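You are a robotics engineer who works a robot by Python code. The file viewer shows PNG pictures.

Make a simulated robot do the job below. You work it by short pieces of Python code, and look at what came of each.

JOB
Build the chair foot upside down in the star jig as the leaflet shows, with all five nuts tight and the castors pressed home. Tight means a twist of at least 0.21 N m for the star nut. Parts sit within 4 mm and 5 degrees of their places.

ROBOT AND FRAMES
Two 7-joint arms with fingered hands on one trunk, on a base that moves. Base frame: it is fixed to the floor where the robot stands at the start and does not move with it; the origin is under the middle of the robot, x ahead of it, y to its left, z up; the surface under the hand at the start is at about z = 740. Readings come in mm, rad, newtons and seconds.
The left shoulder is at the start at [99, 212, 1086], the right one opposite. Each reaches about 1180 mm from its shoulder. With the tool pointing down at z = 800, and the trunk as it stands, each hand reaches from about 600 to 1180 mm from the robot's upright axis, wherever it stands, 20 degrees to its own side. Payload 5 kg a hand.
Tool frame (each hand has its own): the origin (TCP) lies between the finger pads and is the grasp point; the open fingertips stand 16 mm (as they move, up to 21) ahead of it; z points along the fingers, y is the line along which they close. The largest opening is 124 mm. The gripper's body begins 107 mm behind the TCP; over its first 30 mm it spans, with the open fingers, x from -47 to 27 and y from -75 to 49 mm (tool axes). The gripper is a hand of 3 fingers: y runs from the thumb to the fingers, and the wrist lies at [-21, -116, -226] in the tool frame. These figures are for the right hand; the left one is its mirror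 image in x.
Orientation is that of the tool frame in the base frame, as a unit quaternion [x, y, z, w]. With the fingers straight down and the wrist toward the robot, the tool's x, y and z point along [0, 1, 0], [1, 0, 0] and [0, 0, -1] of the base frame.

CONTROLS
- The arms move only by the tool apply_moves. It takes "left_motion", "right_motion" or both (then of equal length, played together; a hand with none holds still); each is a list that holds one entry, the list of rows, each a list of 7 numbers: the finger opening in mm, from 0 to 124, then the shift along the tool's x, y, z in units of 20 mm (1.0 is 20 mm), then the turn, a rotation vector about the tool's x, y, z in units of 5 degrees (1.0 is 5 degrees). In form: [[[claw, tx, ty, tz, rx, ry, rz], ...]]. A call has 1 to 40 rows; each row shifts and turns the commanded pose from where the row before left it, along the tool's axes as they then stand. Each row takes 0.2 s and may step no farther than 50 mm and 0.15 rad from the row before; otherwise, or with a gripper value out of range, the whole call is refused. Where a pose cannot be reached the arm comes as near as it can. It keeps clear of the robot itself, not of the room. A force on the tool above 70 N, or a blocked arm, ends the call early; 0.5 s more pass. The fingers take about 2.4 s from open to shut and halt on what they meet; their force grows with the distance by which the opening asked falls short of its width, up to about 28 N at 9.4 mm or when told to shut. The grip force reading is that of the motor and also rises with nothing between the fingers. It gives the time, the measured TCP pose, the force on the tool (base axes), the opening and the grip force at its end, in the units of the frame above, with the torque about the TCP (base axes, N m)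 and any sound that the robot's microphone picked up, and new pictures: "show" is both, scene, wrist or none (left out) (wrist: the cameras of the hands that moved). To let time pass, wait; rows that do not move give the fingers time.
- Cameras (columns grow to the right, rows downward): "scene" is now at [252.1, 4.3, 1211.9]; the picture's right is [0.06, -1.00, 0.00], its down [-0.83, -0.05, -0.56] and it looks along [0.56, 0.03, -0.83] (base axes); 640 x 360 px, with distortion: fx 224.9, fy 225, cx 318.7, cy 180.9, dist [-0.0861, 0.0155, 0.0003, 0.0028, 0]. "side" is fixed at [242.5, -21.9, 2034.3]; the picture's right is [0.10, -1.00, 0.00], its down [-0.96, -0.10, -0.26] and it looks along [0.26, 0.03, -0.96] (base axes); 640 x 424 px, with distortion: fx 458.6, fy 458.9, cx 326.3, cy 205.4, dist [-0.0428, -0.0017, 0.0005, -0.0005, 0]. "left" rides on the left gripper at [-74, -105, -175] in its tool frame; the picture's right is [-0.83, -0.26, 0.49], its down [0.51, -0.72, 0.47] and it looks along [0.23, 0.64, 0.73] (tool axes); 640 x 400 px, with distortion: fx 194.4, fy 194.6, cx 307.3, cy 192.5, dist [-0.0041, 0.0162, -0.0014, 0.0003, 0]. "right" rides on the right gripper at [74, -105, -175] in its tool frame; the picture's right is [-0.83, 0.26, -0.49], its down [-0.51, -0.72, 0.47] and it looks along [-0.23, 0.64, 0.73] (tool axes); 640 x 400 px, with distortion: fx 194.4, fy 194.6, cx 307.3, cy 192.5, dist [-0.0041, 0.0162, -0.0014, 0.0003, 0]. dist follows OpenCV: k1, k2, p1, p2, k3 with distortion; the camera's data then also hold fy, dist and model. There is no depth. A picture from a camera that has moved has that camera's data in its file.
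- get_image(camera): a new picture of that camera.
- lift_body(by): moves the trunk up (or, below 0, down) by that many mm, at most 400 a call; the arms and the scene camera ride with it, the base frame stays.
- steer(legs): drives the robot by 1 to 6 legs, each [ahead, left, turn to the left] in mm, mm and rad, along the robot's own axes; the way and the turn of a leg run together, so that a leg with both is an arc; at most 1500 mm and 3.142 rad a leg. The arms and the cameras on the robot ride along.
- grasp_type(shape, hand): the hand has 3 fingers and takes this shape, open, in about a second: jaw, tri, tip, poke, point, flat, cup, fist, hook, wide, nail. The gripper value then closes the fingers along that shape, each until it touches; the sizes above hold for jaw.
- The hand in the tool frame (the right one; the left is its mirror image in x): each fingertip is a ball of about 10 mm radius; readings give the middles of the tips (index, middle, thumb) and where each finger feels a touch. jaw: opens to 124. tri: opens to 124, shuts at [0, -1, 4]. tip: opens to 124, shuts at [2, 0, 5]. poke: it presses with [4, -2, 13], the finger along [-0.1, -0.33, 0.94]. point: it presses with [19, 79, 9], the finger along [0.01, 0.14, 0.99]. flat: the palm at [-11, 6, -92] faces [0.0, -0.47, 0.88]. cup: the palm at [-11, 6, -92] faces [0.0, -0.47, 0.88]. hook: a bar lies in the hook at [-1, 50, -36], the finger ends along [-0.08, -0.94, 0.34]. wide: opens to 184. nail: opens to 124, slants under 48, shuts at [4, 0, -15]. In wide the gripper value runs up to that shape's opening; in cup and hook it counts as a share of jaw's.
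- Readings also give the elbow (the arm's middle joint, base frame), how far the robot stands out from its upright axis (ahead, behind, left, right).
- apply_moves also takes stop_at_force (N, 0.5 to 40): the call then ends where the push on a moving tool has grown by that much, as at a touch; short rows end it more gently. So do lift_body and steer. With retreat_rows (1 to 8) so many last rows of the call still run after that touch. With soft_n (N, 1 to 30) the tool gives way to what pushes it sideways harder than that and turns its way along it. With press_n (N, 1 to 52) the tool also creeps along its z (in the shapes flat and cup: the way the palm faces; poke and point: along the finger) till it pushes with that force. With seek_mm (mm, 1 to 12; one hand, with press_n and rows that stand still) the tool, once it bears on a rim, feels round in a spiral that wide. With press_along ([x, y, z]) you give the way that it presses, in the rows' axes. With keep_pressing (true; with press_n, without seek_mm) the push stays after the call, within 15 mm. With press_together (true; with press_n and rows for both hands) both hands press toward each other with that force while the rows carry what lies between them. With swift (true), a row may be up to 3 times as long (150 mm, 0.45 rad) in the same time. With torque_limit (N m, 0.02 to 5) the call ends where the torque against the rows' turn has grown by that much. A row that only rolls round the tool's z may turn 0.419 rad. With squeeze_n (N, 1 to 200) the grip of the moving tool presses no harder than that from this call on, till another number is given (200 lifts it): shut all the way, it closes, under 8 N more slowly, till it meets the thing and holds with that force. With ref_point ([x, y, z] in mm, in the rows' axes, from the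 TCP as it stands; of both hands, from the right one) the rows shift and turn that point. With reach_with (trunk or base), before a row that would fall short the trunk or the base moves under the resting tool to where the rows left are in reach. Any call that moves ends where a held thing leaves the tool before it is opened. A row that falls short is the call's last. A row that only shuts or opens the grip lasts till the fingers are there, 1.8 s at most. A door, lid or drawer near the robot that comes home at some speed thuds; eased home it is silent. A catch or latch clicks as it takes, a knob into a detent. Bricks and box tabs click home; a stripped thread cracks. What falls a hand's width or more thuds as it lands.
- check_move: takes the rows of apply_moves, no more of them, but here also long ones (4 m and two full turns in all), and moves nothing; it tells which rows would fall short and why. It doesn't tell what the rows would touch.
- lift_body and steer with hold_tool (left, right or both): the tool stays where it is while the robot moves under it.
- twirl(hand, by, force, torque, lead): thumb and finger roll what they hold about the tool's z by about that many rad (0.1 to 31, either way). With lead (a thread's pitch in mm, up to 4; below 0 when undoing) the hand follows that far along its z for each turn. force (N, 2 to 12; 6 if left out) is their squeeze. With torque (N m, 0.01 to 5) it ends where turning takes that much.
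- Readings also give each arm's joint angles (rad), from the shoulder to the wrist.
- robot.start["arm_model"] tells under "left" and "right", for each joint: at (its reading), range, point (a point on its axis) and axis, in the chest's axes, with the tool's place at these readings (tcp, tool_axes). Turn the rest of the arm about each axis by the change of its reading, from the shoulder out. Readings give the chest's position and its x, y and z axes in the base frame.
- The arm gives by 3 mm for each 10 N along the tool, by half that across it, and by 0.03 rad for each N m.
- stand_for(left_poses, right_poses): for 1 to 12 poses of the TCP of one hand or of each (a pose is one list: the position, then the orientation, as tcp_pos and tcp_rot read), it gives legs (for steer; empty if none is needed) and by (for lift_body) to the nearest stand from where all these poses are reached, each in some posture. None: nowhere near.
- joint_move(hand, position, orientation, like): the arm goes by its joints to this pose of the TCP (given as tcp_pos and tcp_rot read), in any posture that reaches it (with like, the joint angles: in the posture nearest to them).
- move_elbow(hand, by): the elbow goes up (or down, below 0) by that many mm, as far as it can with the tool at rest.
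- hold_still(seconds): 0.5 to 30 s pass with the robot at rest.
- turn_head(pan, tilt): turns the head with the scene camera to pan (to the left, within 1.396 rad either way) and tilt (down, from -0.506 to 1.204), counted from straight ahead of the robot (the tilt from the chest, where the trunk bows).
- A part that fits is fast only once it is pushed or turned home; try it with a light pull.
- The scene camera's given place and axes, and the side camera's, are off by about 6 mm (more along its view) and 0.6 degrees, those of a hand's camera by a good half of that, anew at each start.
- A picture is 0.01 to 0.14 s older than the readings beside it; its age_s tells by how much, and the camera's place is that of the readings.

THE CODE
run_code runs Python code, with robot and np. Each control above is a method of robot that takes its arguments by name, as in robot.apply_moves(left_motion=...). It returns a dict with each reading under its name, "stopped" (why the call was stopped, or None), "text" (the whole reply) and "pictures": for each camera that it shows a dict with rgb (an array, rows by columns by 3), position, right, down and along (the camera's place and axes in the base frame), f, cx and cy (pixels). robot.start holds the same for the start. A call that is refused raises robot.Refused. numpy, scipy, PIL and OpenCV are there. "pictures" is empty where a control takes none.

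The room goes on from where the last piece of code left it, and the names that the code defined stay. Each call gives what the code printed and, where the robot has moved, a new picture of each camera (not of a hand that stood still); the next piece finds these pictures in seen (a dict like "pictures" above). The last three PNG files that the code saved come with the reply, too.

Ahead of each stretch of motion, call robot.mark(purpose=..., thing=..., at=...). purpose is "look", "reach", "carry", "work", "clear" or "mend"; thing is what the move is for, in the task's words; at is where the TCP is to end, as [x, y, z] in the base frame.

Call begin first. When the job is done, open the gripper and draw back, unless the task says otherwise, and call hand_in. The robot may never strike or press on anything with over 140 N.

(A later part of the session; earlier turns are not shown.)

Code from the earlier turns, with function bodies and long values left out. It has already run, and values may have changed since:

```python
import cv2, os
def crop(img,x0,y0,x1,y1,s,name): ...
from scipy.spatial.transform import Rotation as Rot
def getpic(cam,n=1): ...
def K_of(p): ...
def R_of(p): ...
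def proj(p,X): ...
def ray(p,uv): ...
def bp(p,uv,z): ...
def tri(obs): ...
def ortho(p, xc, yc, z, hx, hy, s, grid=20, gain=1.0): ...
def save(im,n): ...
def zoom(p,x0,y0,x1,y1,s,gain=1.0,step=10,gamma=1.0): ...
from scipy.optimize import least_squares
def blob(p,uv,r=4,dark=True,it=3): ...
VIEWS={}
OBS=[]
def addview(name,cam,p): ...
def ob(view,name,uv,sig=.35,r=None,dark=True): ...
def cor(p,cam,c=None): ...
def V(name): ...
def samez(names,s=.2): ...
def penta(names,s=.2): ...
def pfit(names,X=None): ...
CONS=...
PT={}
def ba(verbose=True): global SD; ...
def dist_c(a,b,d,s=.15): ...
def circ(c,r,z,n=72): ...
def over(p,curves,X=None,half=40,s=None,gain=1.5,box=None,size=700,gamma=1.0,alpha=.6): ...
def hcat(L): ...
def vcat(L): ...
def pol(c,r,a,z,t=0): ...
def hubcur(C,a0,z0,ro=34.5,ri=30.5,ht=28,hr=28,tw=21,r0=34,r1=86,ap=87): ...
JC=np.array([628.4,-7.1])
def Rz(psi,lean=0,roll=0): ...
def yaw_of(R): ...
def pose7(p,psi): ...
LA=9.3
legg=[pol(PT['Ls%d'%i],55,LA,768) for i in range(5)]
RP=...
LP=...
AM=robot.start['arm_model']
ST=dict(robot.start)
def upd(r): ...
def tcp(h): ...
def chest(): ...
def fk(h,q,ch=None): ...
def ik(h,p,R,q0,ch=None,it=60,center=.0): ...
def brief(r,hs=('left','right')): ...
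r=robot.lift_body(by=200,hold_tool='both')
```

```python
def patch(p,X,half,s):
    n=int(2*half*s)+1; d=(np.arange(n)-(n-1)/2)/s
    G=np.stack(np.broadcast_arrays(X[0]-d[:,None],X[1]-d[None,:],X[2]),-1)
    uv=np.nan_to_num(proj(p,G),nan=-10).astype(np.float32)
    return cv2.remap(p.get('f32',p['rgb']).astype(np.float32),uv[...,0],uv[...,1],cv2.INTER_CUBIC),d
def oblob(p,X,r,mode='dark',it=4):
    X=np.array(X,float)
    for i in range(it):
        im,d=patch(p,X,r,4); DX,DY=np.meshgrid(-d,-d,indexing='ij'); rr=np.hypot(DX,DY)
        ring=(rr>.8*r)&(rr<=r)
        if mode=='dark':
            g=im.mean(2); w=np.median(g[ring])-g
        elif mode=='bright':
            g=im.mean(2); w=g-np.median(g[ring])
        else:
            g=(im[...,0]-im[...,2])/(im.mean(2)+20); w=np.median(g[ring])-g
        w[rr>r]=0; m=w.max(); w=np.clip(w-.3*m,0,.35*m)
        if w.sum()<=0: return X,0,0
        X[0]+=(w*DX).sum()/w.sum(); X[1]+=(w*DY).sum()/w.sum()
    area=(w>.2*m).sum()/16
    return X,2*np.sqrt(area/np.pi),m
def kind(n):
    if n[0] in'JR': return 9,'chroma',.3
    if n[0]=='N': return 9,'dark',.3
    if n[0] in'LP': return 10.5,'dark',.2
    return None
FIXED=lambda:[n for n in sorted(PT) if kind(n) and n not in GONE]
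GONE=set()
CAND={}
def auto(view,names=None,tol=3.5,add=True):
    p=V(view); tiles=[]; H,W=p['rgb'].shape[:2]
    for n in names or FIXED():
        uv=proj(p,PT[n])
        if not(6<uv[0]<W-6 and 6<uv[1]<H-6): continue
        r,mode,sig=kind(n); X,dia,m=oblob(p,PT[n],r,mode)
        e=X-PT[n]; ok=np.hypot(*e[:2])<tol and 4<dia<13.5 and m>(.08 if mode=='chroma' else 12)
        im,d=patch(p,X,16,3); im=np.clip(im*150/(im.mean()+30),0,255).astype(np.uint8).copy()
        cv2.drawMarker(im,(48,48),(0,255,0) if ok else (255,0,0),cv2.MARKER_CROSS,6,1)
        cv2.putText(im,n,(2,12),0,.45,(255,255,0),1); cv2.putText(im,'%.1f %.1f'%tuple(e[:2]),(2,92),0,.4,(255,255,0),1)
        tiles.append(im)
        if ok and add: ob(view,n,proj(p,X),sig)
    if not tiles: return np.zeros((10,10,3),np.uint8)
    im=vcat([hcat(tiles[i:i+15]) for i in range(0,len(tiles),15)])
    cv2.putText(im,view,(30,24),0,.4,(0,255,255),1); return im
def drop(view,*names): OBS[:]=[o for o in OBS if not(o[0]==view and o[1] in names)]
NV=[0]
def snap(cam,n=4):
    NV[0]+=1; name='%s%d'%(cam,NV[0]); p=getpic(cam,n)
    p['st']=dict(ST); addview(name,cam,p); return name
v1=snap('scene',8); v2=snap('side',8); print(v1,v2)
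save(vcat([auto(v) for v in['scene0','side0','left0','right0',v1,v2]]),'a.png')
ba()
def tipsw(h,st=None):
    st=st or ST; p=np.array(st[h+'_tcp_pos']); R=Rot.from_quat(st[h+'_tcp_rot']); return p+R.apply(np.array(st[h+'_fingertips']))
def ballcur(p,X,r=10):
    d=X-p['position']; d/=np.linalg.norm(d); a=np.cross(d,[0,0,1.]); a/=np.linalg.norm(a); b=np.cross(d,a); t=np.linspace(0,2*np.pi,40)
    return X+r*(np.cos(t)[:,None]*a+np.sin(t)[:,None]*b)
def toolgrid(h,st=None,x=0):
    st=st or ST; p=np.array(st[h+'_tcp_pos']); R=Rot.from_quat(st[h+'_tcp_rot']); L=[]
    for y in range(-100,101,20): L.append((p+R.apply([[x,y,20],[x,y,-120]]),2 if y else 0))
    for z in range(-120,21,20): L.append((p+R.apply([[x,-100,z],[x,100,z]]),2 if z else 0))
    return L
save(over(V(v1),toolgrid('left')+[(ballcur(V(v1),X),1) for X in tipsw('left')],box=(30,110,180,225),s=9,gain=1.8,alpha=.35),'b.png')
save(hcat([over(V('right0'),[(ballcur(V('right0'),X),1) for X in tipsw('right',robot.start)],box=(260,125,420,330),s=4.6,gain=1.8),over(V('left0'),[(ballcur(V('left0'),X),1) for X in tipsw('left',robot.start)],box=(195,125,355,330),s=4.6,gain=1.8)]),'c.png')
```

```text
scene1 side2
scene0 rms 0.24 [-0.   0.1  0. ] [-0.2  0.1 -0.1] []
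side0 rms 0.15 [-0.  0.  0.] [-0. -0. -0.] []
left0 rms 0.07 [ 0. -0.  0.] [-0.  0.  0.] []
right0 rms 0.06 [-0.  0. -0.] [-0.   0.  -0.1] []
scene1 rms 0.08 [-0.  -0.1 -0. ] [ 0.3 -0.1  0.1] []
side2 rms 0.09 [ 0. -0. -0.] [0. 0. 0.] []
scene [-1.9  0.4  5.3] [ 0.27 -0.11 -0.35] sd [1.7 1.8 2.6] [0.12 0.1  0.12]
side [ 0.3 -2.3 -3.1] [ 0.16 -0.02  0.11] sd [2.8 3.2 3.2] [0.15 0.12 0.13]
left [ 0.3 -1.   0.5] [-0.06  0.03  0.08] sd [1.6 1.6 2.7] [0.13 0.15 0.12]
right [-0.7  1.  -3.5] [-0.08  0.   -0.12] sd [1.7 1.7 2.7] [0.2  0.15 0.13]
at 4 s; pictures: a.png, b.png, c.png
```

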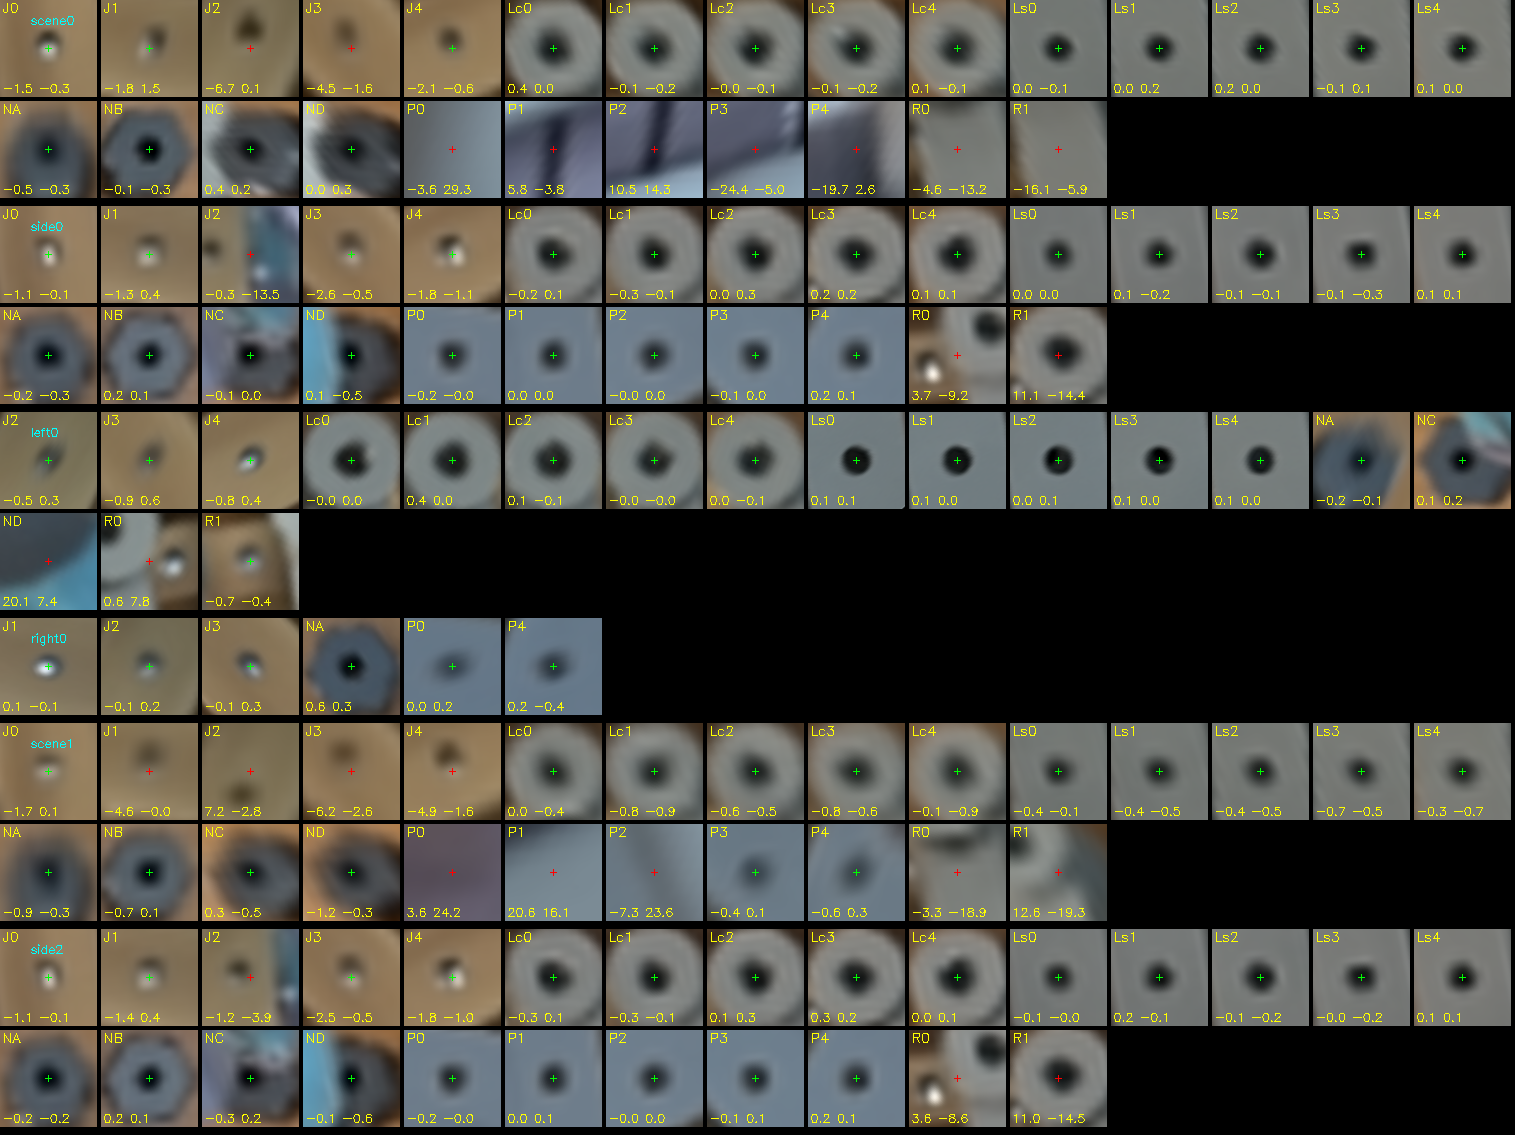

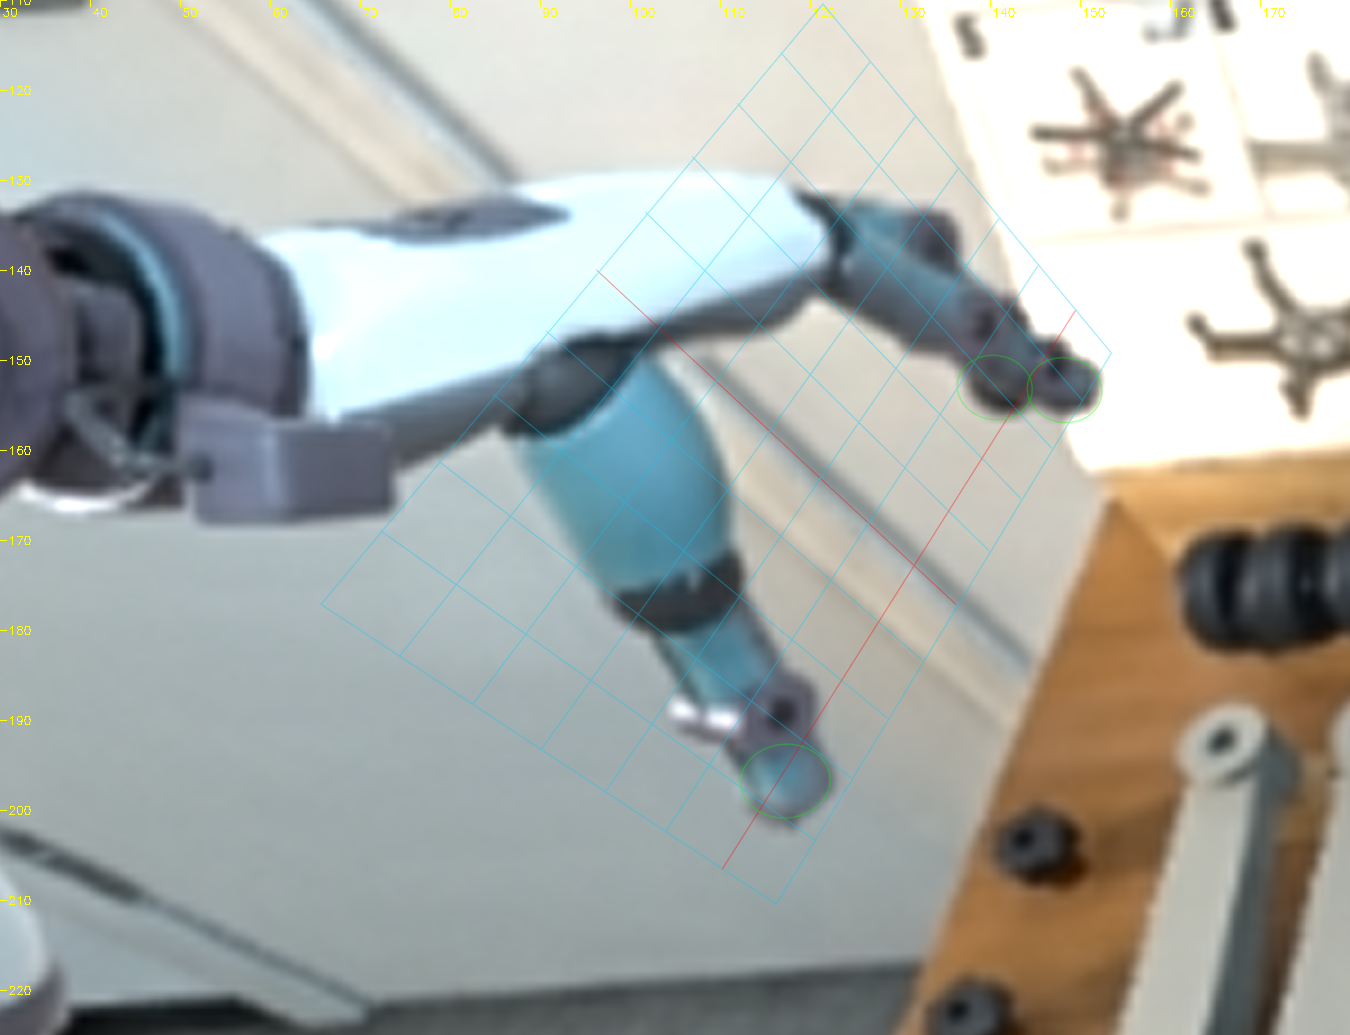

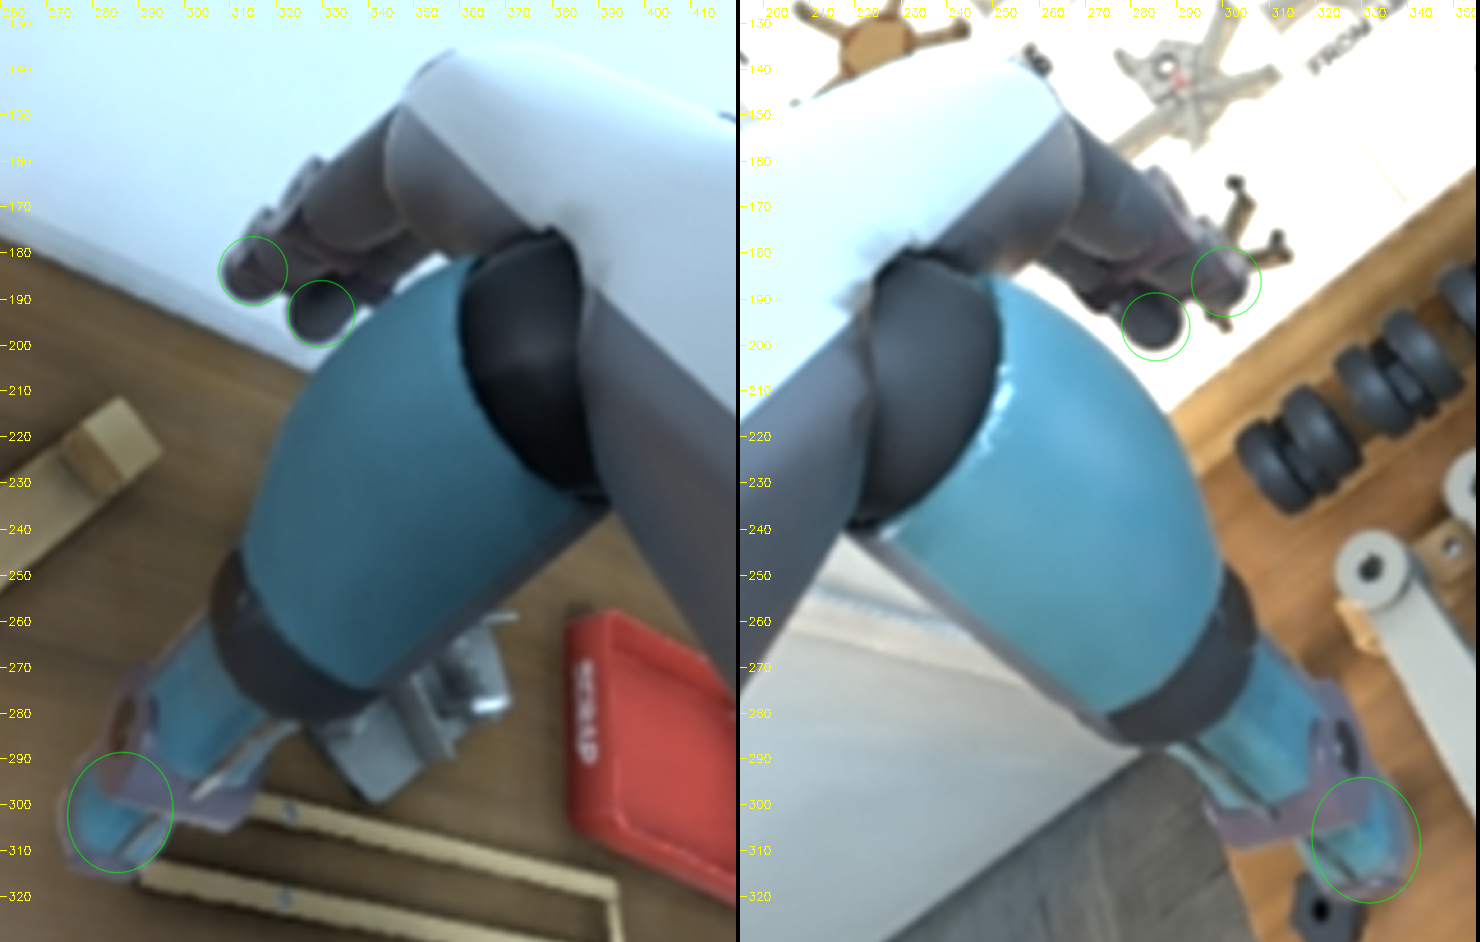

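```python
from scipy.spatial.transform import Slerp
for v in ['scene0','scene1','side0','side2']:
    for i,o in enumerate(OBS):
        if o[0]==v and o[1][0]=='J': OBS[i]=(o[0],o[1],o[2],.7)
CMD={h:list(tcp(h))+[124.] for h in('left','right')}
def asR(a): return a if isinstance(a,Rot) else Rz(a)
def plan(h,wps,v=42,w=7.5,rnd=40,acc=.34,start=None):
    """wps: (pos, yaw or Rot, gap[, vmax]) ; returns list of (p,R,gap) per row"""
    p0,R0,g0=start or CMD[h]
    P=[np.array(p0,float)];Rs=[R0];G=[g0];VV=[v]
    for wp in wps:
        P.append(np.array(wp[0],float)); Rs.append(Rs[-1] if wp[1] is None else asR(wp[1])); G.append(G[-1] if wp[2] is None else wp[2]); VV.append(wp[3] if len(wp)>3 else v)
    n=len(P)-1; N=200; u=np.linspace(0,n,n*N+1)
    P=np.array(P); pp=np.stack([np.interp(u,range(n+1),P[:,k]) for k in range(3)],1)
    for i in range(1,n):
        l0=np.linalg.norm(P[i]-P[i-1]); l1=np.linalg.norm(P[i+1]-P[i])
        if min(l0,l1)<1e-6: continue
        r_=rnd[i-1] if np.ndim(rnd) else rnd
        f0=min(.5,r_/l0); f1=min(.5,r_/l1)
        if f0<=0: continue
        A=P[i]+(P[i-1]-P[i])*f0; B=P[i]+(P[i+1]-P[i])*f1
        m=(u>i-f0)&(u<i+f1); t=np.where(u[m]<i,.5*(u[m]-i+f0)/f0,.5+.5*(u[m]-i)/f1)[:,None]
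        pp[m]=(1-t)**2*A+2*t*(1-t)*P[i]+t*t*B
    sl=Slerp(range(n+1),Rot.concatenate(Rs)); RR=sl(u); gg=np.interp(u,range(n+1),G)
    vm=np.array(VV)[np.minimum(np.floor(u[:-1]+1e-9).astype(int)+1,n)]
    dp=np.linalg.norm(np.diff(pp,axis=0),axis=1); da=np.degrees((RR[:-1].inv()*RR[1:]).magnitude())
    ds=np.maximum(np.maximum(dp/v,da/w),1e-9); lim=np.minimum(1,ds/np.maximum(dp/vm,1e-12))
    sp=np.r_[0,np.minimum(lim[:-1],lim[1:]),0]
    for i in range(1,len(sp)): sp[i]=min(sp[i],np.sqrt(sp[i-1]**2+2*acc*ds[i-1]))
    for i in range(len(sp)-2,-1,-1): sp[i]=min(sp[i],np.sqrt(sp[i+1]**2+2*acc*ds[i]))
    T=np.r_[0,np.cumsum(2*ds/np.maximum(sp[:-1]+sp[1:],1e-9))]
    K=max(1,int(np.ceil(T[-1]))); tk=np.linspace(0,T[-1],K+1)[1:]; uk=np.interp(tk,T,u); uk[-1]=n
    return [(np.array([np.interp(x,u,pp[:,k]) for k in range(3)]),sl(x),float(np.interp(x,u,gg))) for x in uk]
def torows(h,seq,start=None):
    p,R,g=start or CMD[h]; rows=[]
    for p2,R2,g2 in seq:
        rows.append([float(np.clip(g2,0,124))]+(R.inv().apply(p2-p)/20).tolist()+(np.degrees((R.inv()*R2).as_rotvec())/5).tolist()); p,R=p2,R2
    return rows
def check(h,seq):
    r=robot.check_move(**{h+'_motion':[torows(h,seq)]}); return r['text']
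LOG=[]
def run(seqs,quiet=False,**kw):
    K=max(len(s) for s in seqs.values())
    seqs={h:list(s)+[s[-1]]*(K-len(s)) for h,s in seqs.items()}
    for k0 in range(0,K,40):
        a={h+'_motion':[torows(h,s[k0:k0+40])] for h,s in seqs.items()}
        r=robot.apply_moves(**a,**kw); upd(r); LOG.append(r['text'])
        for h,s in seqs.items(): CMD[h]=list(s[k0:k0+40][-1])
        if r.get('stopped'): break
    if not quiet:
        brief(r,list(seqs))
        for h in seqs:
            p,R=tcp(h); print('   err',(p-CMD[h][0]).round(2),np.degrees((R*CMD[h][1].inv()).as_rotvec()).round(2))
        known=('t:','left_','right_','trunk','robot x','stands','chest','head')
        ex=[l for l in r['text'].split('\n') if not l.startswith(known) or 'touch' in l]
        if ex: print('   ',ex)
    return r
def go(h,wps,v=42,w=7.5,rnd=40,hold=0,**kw):
    s=plan(h,wps,v,w,rnd); s+= [s[-1]]*hold
    return run({h:s},**kw)
ba(False)
for k in 'JPH': print(k,pfit([k+str(i) for i in range(5)]))
HC=np.array([880.5,-317.3])
tgt=pol(HC,14,-24.4,850)
s=plan('right',[(tgt+[0,0,40],-24.4,104),(tgt,None,None)])
print(len(s),check('right',s))
robot.mark(purpose='reach',thing='hub',at=pol(HC,14,-24.4,757).tolist())
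r=run({'right':s})
v=snap('right',6); print(v)
```

```text
J (array([627.71,  -6.91, 747.66]), np.float64(190.62), array([-170.69,  -98.69,  -26.69,   45.3 ,  117.31]))
P (array([ 676.88, -637.6 ,  741.63]), np.float64(70.06), array([  -8.73,  -80.72, -152.73,  135.27,   63.25]))
H (array([ 880.04, -316.8 ,  798.51]), np.float64(70.08), array([  11.56,  -60.46, -132.44,  155.55,   83.55]))
11 every row is in reach
right fingertips at the last pose, as now bent (base frame): [[962.0, -344.0, 848.0], [952.0, -367.0, 847.0], [828.0, -293.0, 850.0]]
t 6.2 stopped None
right [ 893.6 -322.9  853.4] yaw -24.50 tilt [0. 0.] F [0.4, 0.0, 0.5] T [0.02, 0.02, -0.01] gap 105.6 gf 0.0
   q [1.22, 0.613, -0.747, 1.391, 0.415, -1.328, 0.913] elb [371.0, -466.6, 1026.5] tips [[8.5, 61.9, 4.7], [-14.8, 61.7, 6.1], [0.3, -62.6, 3.7]]
   err [0.35 0.18 3.4 ] [ 0.   0.  -0.1]
    ["right joints allow a turn about the tool's z of: [1.92, -2.094]"]
right3
at 6 s; pictures: scene, right, side
```

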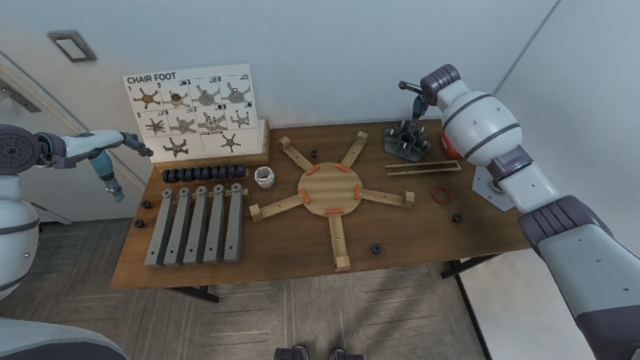

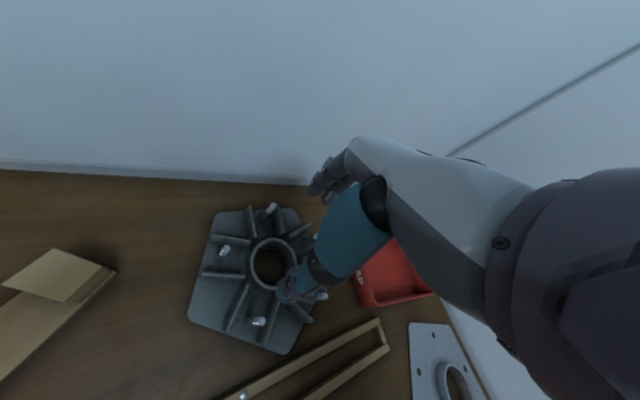

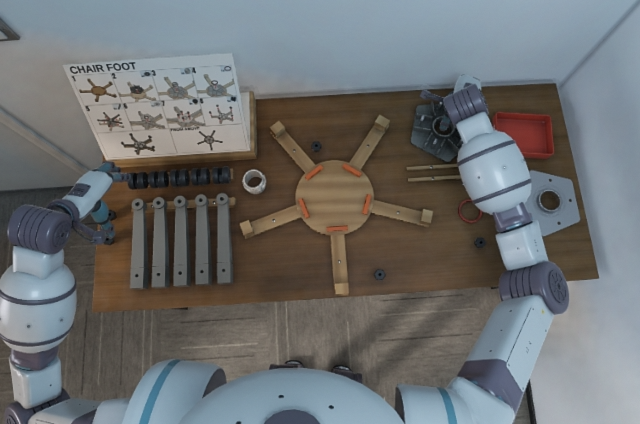

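```python
def sync(*hs):
    for h in hs: CMD[h]=list(tcp(h))+[CMD[h][2]]
sync('right')
vs=snap('side',6); vc=snap('scene',6)
save(vcat([auto(x) for x in['right3',vs,vc]]),'a.png')
cur=hubcur([880,-316.8],11.56,738.5)
save(hcat([over(V('right3'),cur,box=(180,195,340,360),s=5,gain=2.4,alpha=.5),over(V('right3'),[],box=(180,195,340,360),s=5,gain=2.4)]),'b.png')
save(zoom(V('right3'),180,195,340,360,8.5,2.6),'c.png')
```

```text
at 6 s; pictures: a.png, b.png, c.png
```

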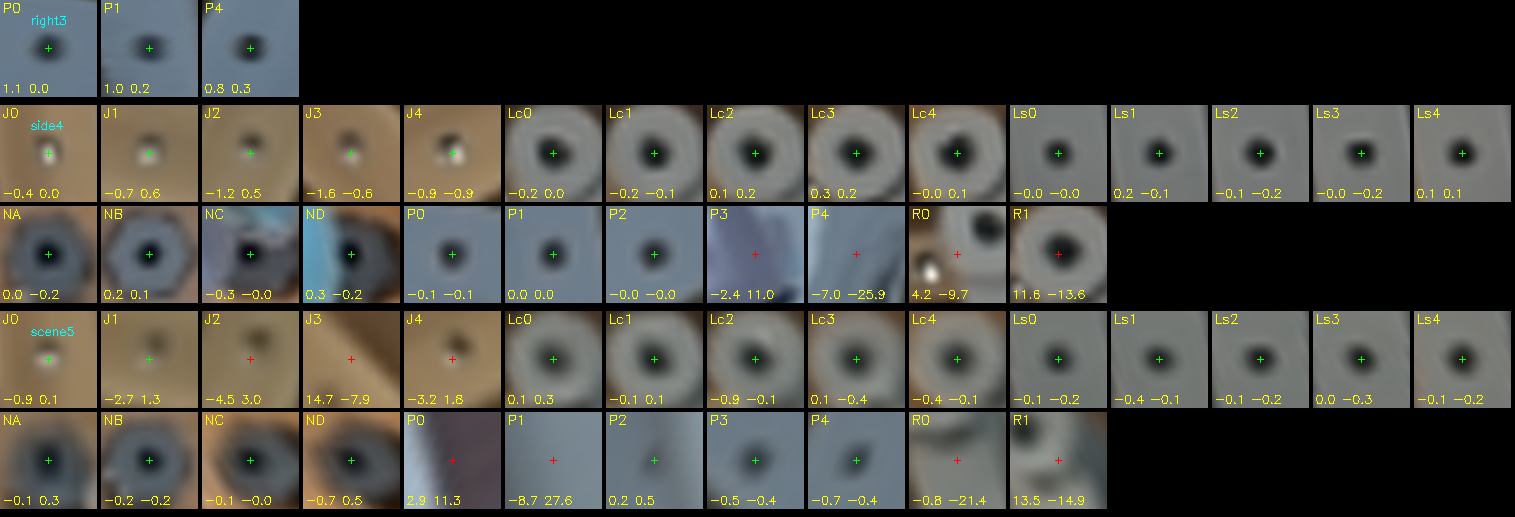

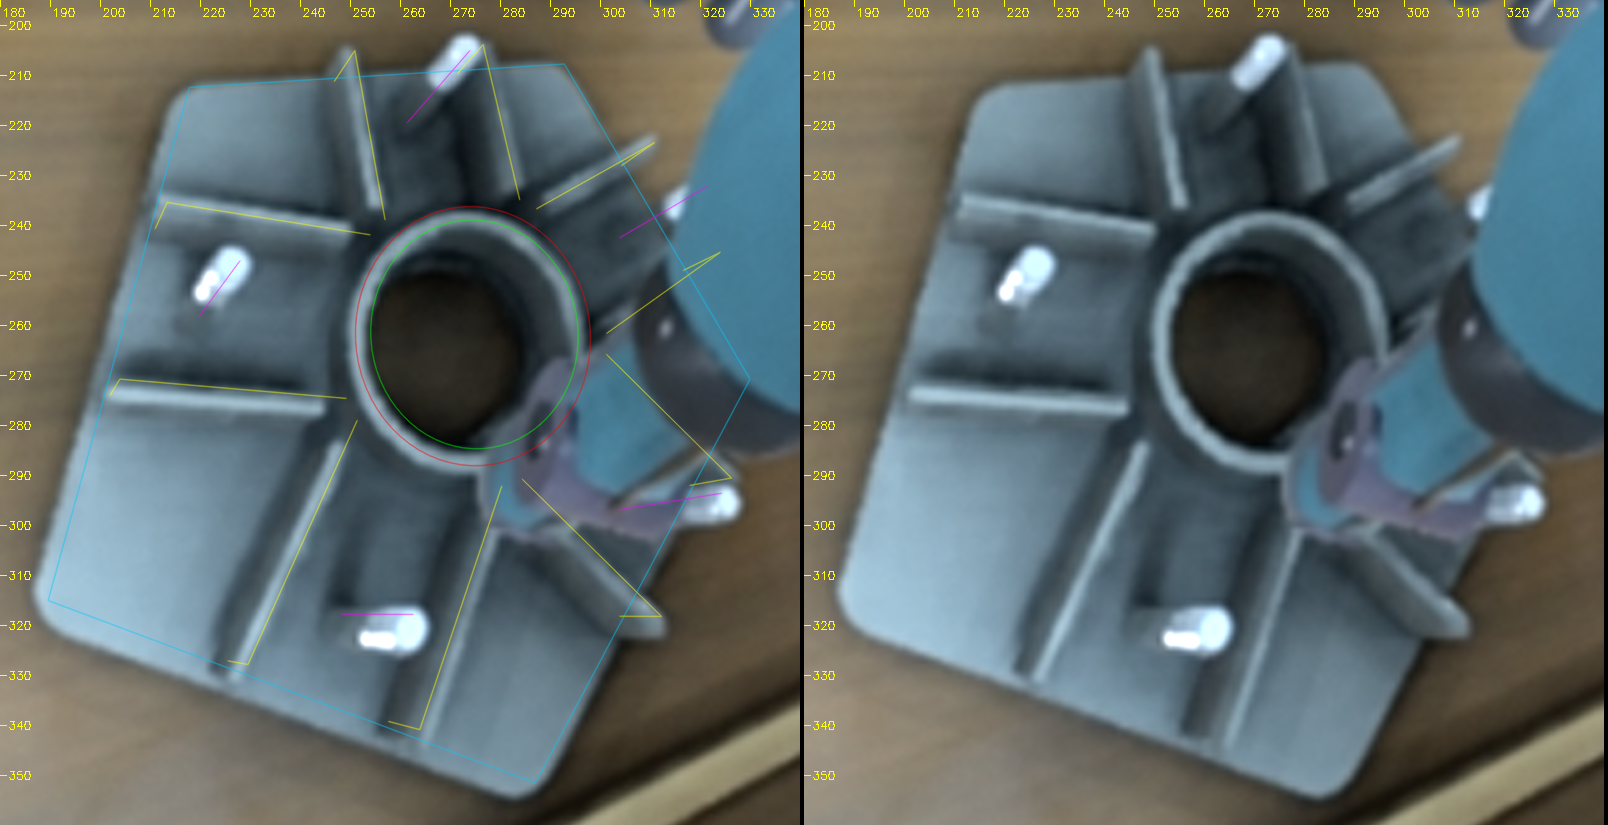

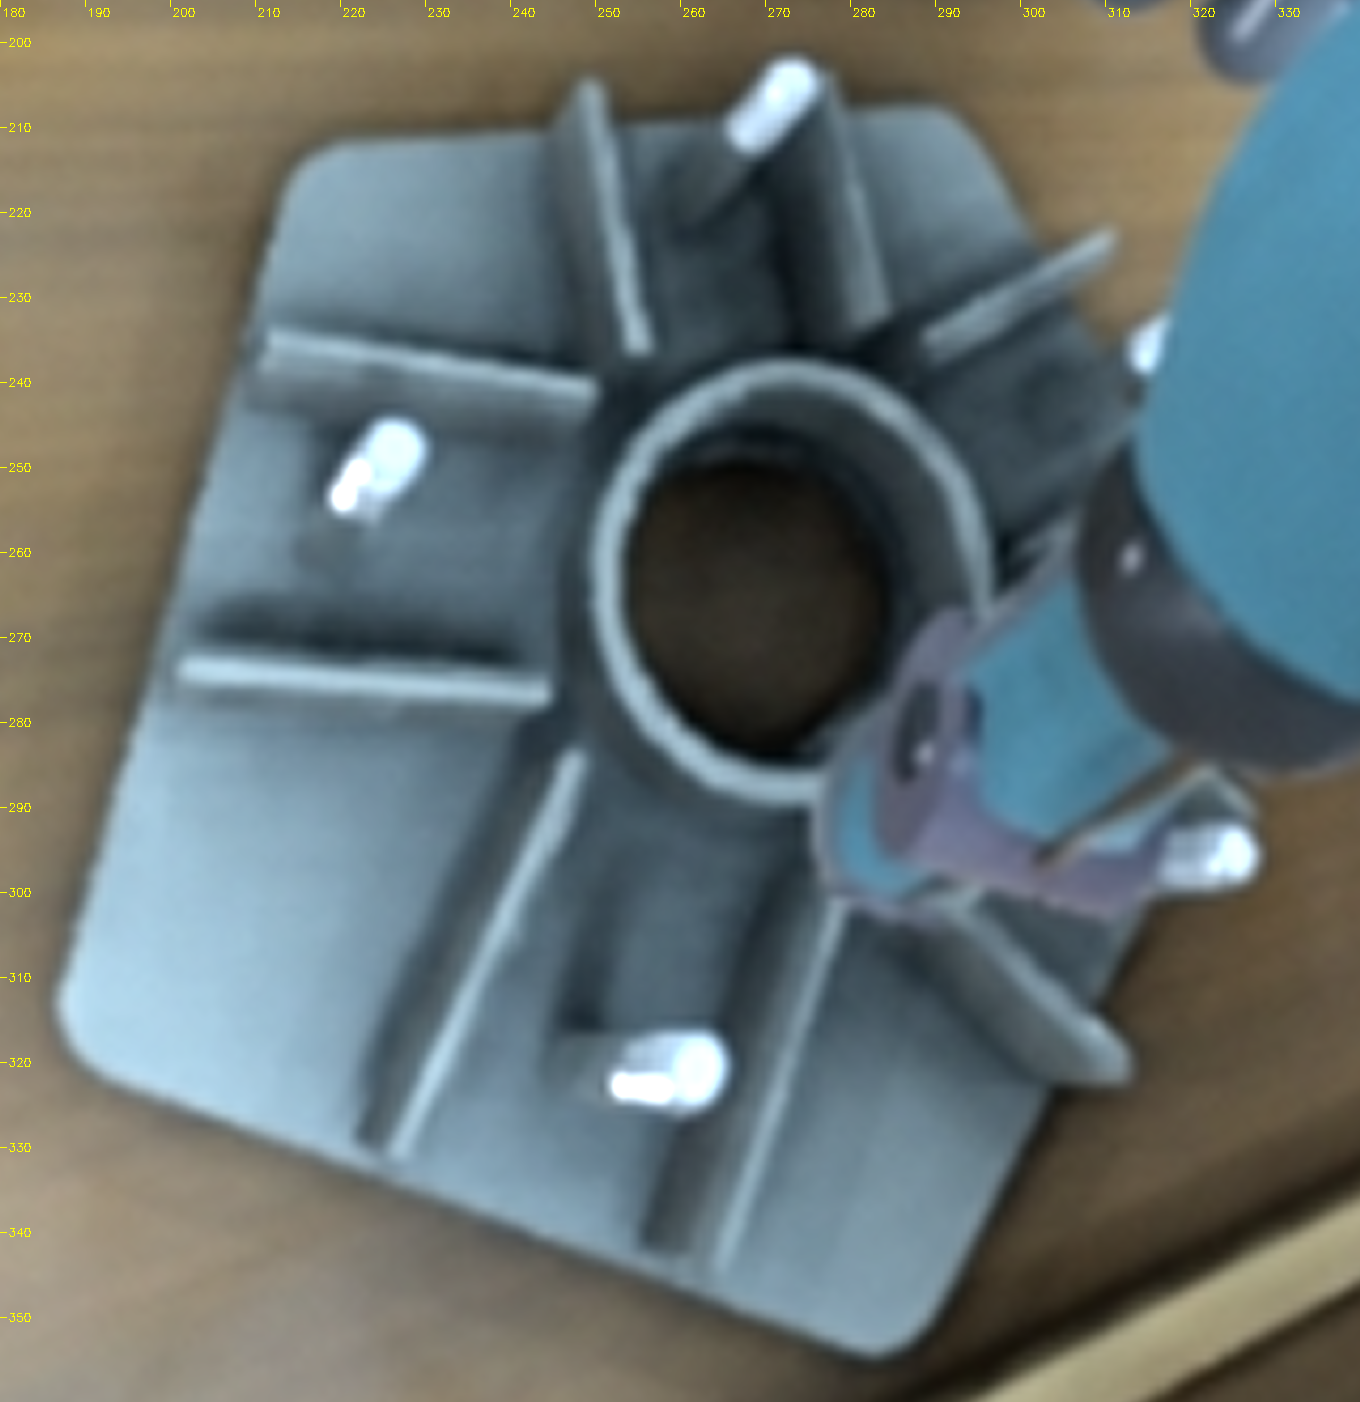

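```python
def zc(x0,y0,s,c): return (x0+c[0]/s,y0+c[1]/s)
for n,c in dict(H0=(791,80),H4=(398,447),H3=(702,1069),H2=(1237,855)).items(): ob('right3',n,zc(180,195,8.5,c),.3)
drop('scene5','P2')
def softJ():
    for i,o in enumerate(OBS):
        if VIEWS[o[0]][0] in('scene','side') and o[1][0]=='J': OBS[i]=(o[0],o[1],o[2],.7)
softJ()
TIPOBS=[('right0','right',1,zc(260,125,4.6,(321,314))),('left0','left',1,zc(195,125,4.6,(1154-740,321)))]
for v,h,k,uv in TIPOBS:
    n='T'+v; X0=tipsw(h,robot.start)[k]; PT[n]=X0.copy(); ob(v,n,uv,.5)
    CONS[n]=(lambda n,X0:(lambda X:list((X[n]-X0)/.6)))(n,X0)
CONS['R70']=lambda X:[(np.mean([np.linalg.norm((X['P%d'%i]-X['P%d'%((i+1)%5)])[:2]) for i in range(5)])-np.mean([np.linalg.norm((X['H%d'%i]-X['H%d'%((i+1)%5)])[:2]) for i in range(5)]))/.1]
ba()
for k in 'JPH': print(k,pfit([k+str(i) for i in range(5)]))
print(PT['Ls0'],PT['Ls4'],PT['Lc0'],np.linalg.norm((PT['Ls0']-PT['Ls4'])),np.linalg.norm((PT['Ls0']-PT['Lc0'])[:2]),SD['H3'])
c,_,an=pfit(['H%d'%i for i in range(5)]); a0=an[0]
F=[(1,'o',-1,(266,338)),(1,'i',-1,(596,389)),(1,'o',1,(180,668)),(1,'i',1,(550,692)),(2,'i',-1,(577,753)),(2,'o',-1,(396,1158)),(2,'o',1,(718,1274)),(0,'o',1,(590,80)),(0,'i',1,(640,353)),(0,'o',-1,(822,74)),(0,'i',-1,(880,320)),(4,'o',1,(1113,235)),(4,'i',1,(927,347)),(3,'o',-1,(1130,1075))]
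def f(x):
    return np.concatenate([proj(V('right3'),pol(c,x[0] if e=='o' else x[1],a0+72*k,x[3],x[2]*sg))-zc(180,195,8.5,uv) for k,e,sg,uv in F])
s=least_squares(f,[86,38,21,766]); print(s.x,s.fun.round(1))
```

```text
scene0 rms 0.30 [-0.  0.  0.] [ 0.1  0.2 -0.3] [('H0', [0.2, -1.5])]
side0 rms 0.16 [-0.  0.  0.] [-0. -0.  0.] []
left0 rms 0.07 [0. 0. 0.] [-0. -0. -0.] []
right0 rms 0.06 [-0.  -0.  -0.1] [ 0.  -0.1 -0.1] []
scene1 rms 0.09 [-0.   0.  -0.1] [-0.1 -0.1  0.2] []
side2 rms 0.12 [ 0. -0. -0.] [0. 0. 0.] []
right3 rms 0.21 [0.  0.  0.1] [-0.   0.1 -0. ] []
side4 rms 0.13 [ 0. -0. -0.] [ 0.  0. -0.] []
scene5 rms 0.14 [ 0.  -0.   0.1] [ 0.  -0.2  0. ] []
scene [-1.6  2.   5.6] [ 0.41 -0.14 -0.43] sd [1.3 1.3 1.6] [0.1  0.08 0.09]
side [-0.6 -2.  -3.3] [0.17 0.03 0.02] sd [2.7 3.  1.7] [0.13 0.1  0.09]
left [0.8 0.1 0.8] [-0.05 -0.03 -0.02] sd [1.  0.9 2.1] [0.12 0.13 0.1 ]
right [-0.7  1.1 -2.6] [-0.   -0.   -0.16] sd [0.9 1.  2. ] [0.15 0.12 0.11]
J (array([627.98,  -7.19, 746.32]), np.float64(190.83), array([-170.62,  -98.61,  -26.61,   45.38,  117.39]))
P (array([ 678.29, -639.16,  740.21]), np.float64(70.31), array([  -8.65,  -80.62, -152.63,  135.37,   63.37]))
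H (array([ 878.43, -315.61,  801.46]), np.float64(70.33), array([  11.87,  -60.24, -132.29,  155.82,   83.69]))
[379.91131709 277.55004071 775.81202682] [340.83378489 514.90201245 775.81028103] [577.70458293 310.30532877 793.63920384] 240.5473176262915 200.48711905883977 [1.28990518 1.14059443 1.86934287]
[ 86.98506789  38.4513433   22.27386066 768.61958252] [ 0.1  0.4  0.1  0.5 -0.1 -0.   0.1  0.4  0.4  0.2  0.4  0.1 -0.1  0.2 -0.2  0.2 -0.4  0.   0.1 -0.4  0.2 -0.2 -0.1  0.1 -0.1 -0.7 -0.1 -0.1]
at 6 s; pictures: none, as the robot has not moved
```

```python
for i,o in enumerate(OBS):
    if o[1][0]=='H' and o[0] in('scene0','side0'): OBS[i]=(o[0],o[1],o[2],1.3)
ba(False)
c,_,an=pfit(['H%d'%i for i in range(5)]); print(c,an)
HC=c[:2]; HA=np.mean((an-an[0]+36)%72-36)+an[0]; print(HA)
g=pol(HC,13.9,HA-36,763.5,1.4); psi=HA-36+1.7
r=go('right',[(g+[0,0,50],psi,103),(g,None,None,12)],rnd=15,stop_at_force=6)
v=snap('right',4); print(v)
save(zoom(V(v),150,150,400,400,5,2.6),'a.png')
```

```text
[ 878.11 -315.21  802.18] [  11.88  -60.22 -132.29  155.83   83.7 ]
11.78000000000001
t 10.3 stopped None
right [ 891.9 -318.9  763.5] yaw -22.17 tilt [ 0.13 -0.19] F [-0.7, -0.4, 4.7] T [-0.13, -0.23, -0.06] gap 104.5 gf 0.0
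   q [1.15, 0.576, -0.775, 1.286, 0.365, -1.168, 0.911] elb [362.0, -451.4, 998.6] tips [[8.1, 61.1, 5.0], [-15.5, 62.0, 3.9], [0.4, -62.2, 4.2]]
   err [0.54 0.74 0.  ] [-0.19 -0.13  0.35]
    ['right_touch: [-, [-12.0, 63.1, 16.2], -]', "right joints allow a turn about the tool's z of: [1.571, -1.745]"]
right6
at 10 s; pictures: scene, right, side, a.png
```

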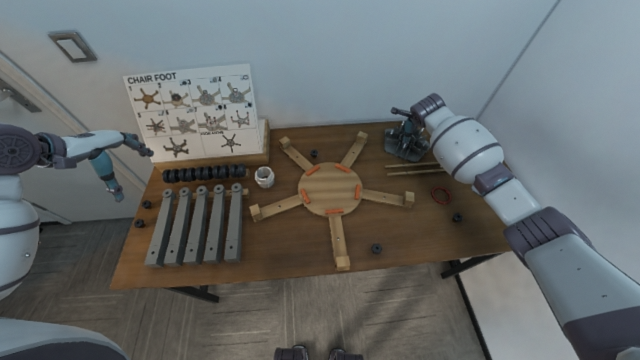

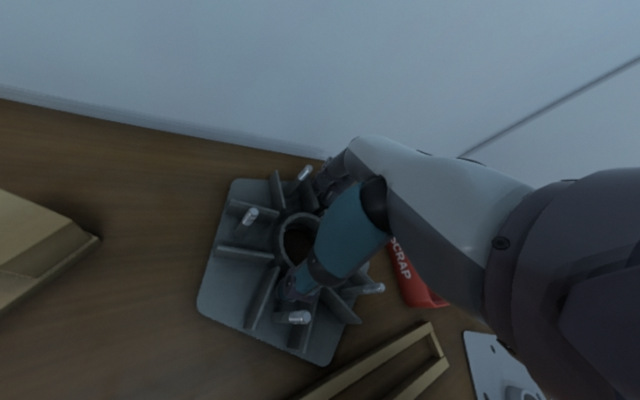

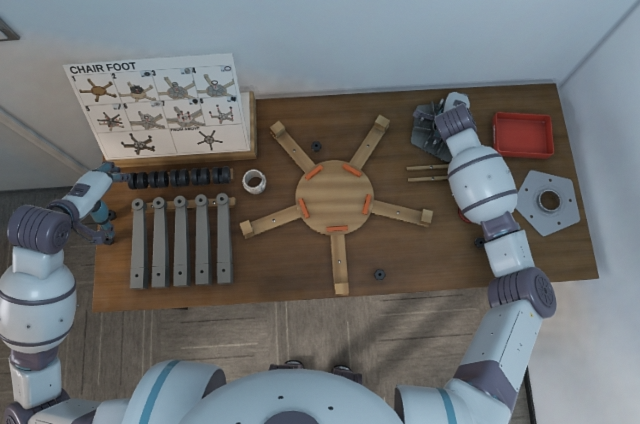

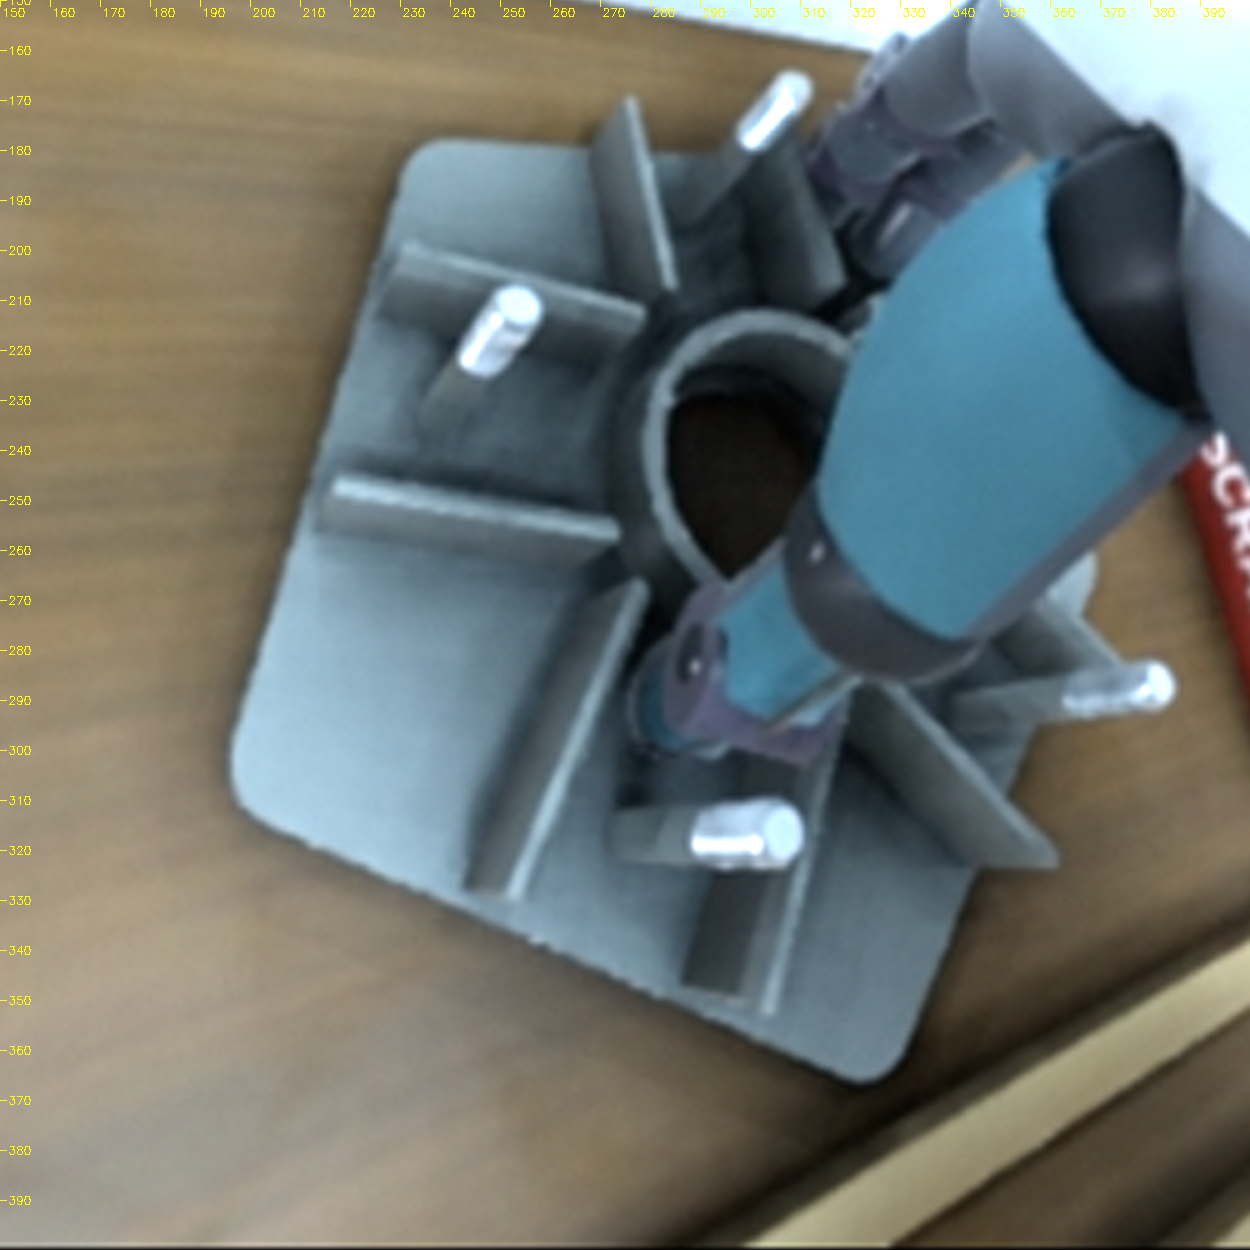

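```python
for n,c in dict(H0=(793,88),H4=(519,305),H3=(781,833),H2=(1156,684)).items(): ob('right6',n,zc(150,150,5,c),.3)
F6={(1,'o',-1):(403,249),(1,'i',-1):(644,317),(1,'o',1):(333,487),(1,'i',1):(618,531),(2,'i',-1):(641,581),(2,'o',-1):(513,898),(2,'o',1):(768,1014),(0,'o',1):(631,98),(0,'i',1):(672,292),(3,'o',-1):(1056,860)}
rn=[]
for k,e,sg,uv in F:
    if (k,e,sg) in F6:
        n='r%d%s%d'%(k,e,sg); rn.append(n); ob('right3',n,zc(180,195,8.5,uv),.4); ob('right6',n,zc(150,150,5,F6[k,e,sg]),.4)
CONS['rib']=samez(rn,.2)
save(auto('right6'),'a.png')
ba()
for k in 'JPH': print(k,pfit([k+str(i) for i in range(5)]))
print(PT[rn[0]],PT['Ls0'],np.linalg.norm((PT['Ls0']-PT['Ls4'])))
for uv in [(240,800),(862,1080),(425,141)]: print(bp(V('right6'),zc(150,150,5,uv),747).round(1))
p,R,g=CMD['right']
r=run({'right':[(p+[0,0,1.8],R,103),(p+[0,0,1.8],R,80),(p+[0,0,1.8],R,80),(p+[0,0,1.8],R,80)]})
```

```text
scene0 rms 0.34 [0.  0.  0.1] [ 0.   0.1 -0.2] []
side0 rms 0.17 [-0.  0.  0.] [-0. -0. -0.] []
left0 rms 0.07 [0. 0. 0.] [-0. -0. -0.] []
right0 rms 0.04 [-0.  0. -0.] [-0.1 -0.1  0. ] []
scene1 rms 0.08 [-0.  -0.  -0.1] [-0.  -0.   0.2] []
side2 rms 0.12 [ 0. -0. -0.] [0. 0. 0.] []
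right3 rms 0.20 [-0.1 -0.2  0.3] [0.1 0.2 0.4] []
side4 rms 0.13 [ 0. -0. -0.] [ 0.  0. -0.] []
scene5 rms 0.13 [-0. -0.  0.] [ 0.1 -0.1 -0. ] []
right6 rms 0.16 [ 0.2  0.2 -0.2] [ 0.1 -0.1 -0.5] []
scene [-1.8  1.4  6.2] [ 0.38 -0.14 -0.43] sd [1.3 1.3 1.6] [0.1  0.08 0.09]
side [-0.8 -1.9 -2.9] [0.19 0.03 0.02] sd [2.7 3.  1.8] [0.13 0.1  0.09]
left [0.6 0.1 1.3] [-0.05 -0.04 -0.02] sd [1.  0.9 2.1] [0.12 0.13 0.1 ]
right [-1.1  1.8 -3.3] [ 0.18  0.06 -0.11] sd [0.9 0.9 2. ] [0.13 0.11 0.11]
J (array([628.32,  -6.8 , 746.24]), np.float64(190.85), array([-170.61,  -98.61,  -26.61,   45.39,  117.39]))
P (array([ 678.67, -638.73,  740.06]), np.float64(70.29), array([  -8.66,  -80.61, -152.64,  135.36,   63.36]))
H (array([ 878.62, -314.9 ,  801.85]), np.float64(70.31), array([  11.85,  -60.32, -132.42,  155.78,   83.52]))
[ 909.91441867 -231.25688291  770.83521678] [380.30364409 277.83273804 775.66515699] 240.50460806677143
[ 824.9 -222.9  747. ]
[ 775.4 -330.   747. ]
[ 951.1 -236.   747. ]
t 11.9 stopped None
right [ 891.5 -319.   763.9] yaw -22.33 tilt [ 0.06 -0.1 ] F [-1.4, -0.8, 2.2] T [-0.06, -0.19, -0.04] gap 89.2 gf 27.7
   q [1.15, 0.576, -0.773, 1.29, 0.367, -1.171, 0.911] elb [360.1, -449.3, 996.6] tips [[6.0, 49.3, 5.7], [-13.9, 55.1, 5.0], [0.7, -53.5, 4.3]]
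   err [ 0.14  0.64 -1.4 ] [-0.1  -0.06  0.19]
    ['right_touch: [[11.8, 47.5, 5.7], [-19.3, 52.1, 7.0], [0.0, -46.6, 5.5]]', "right joints allow a turn about the tool's z of: [1.745, -1.745]"]
at 12 s; pictures: scene, right, side, a.png
```

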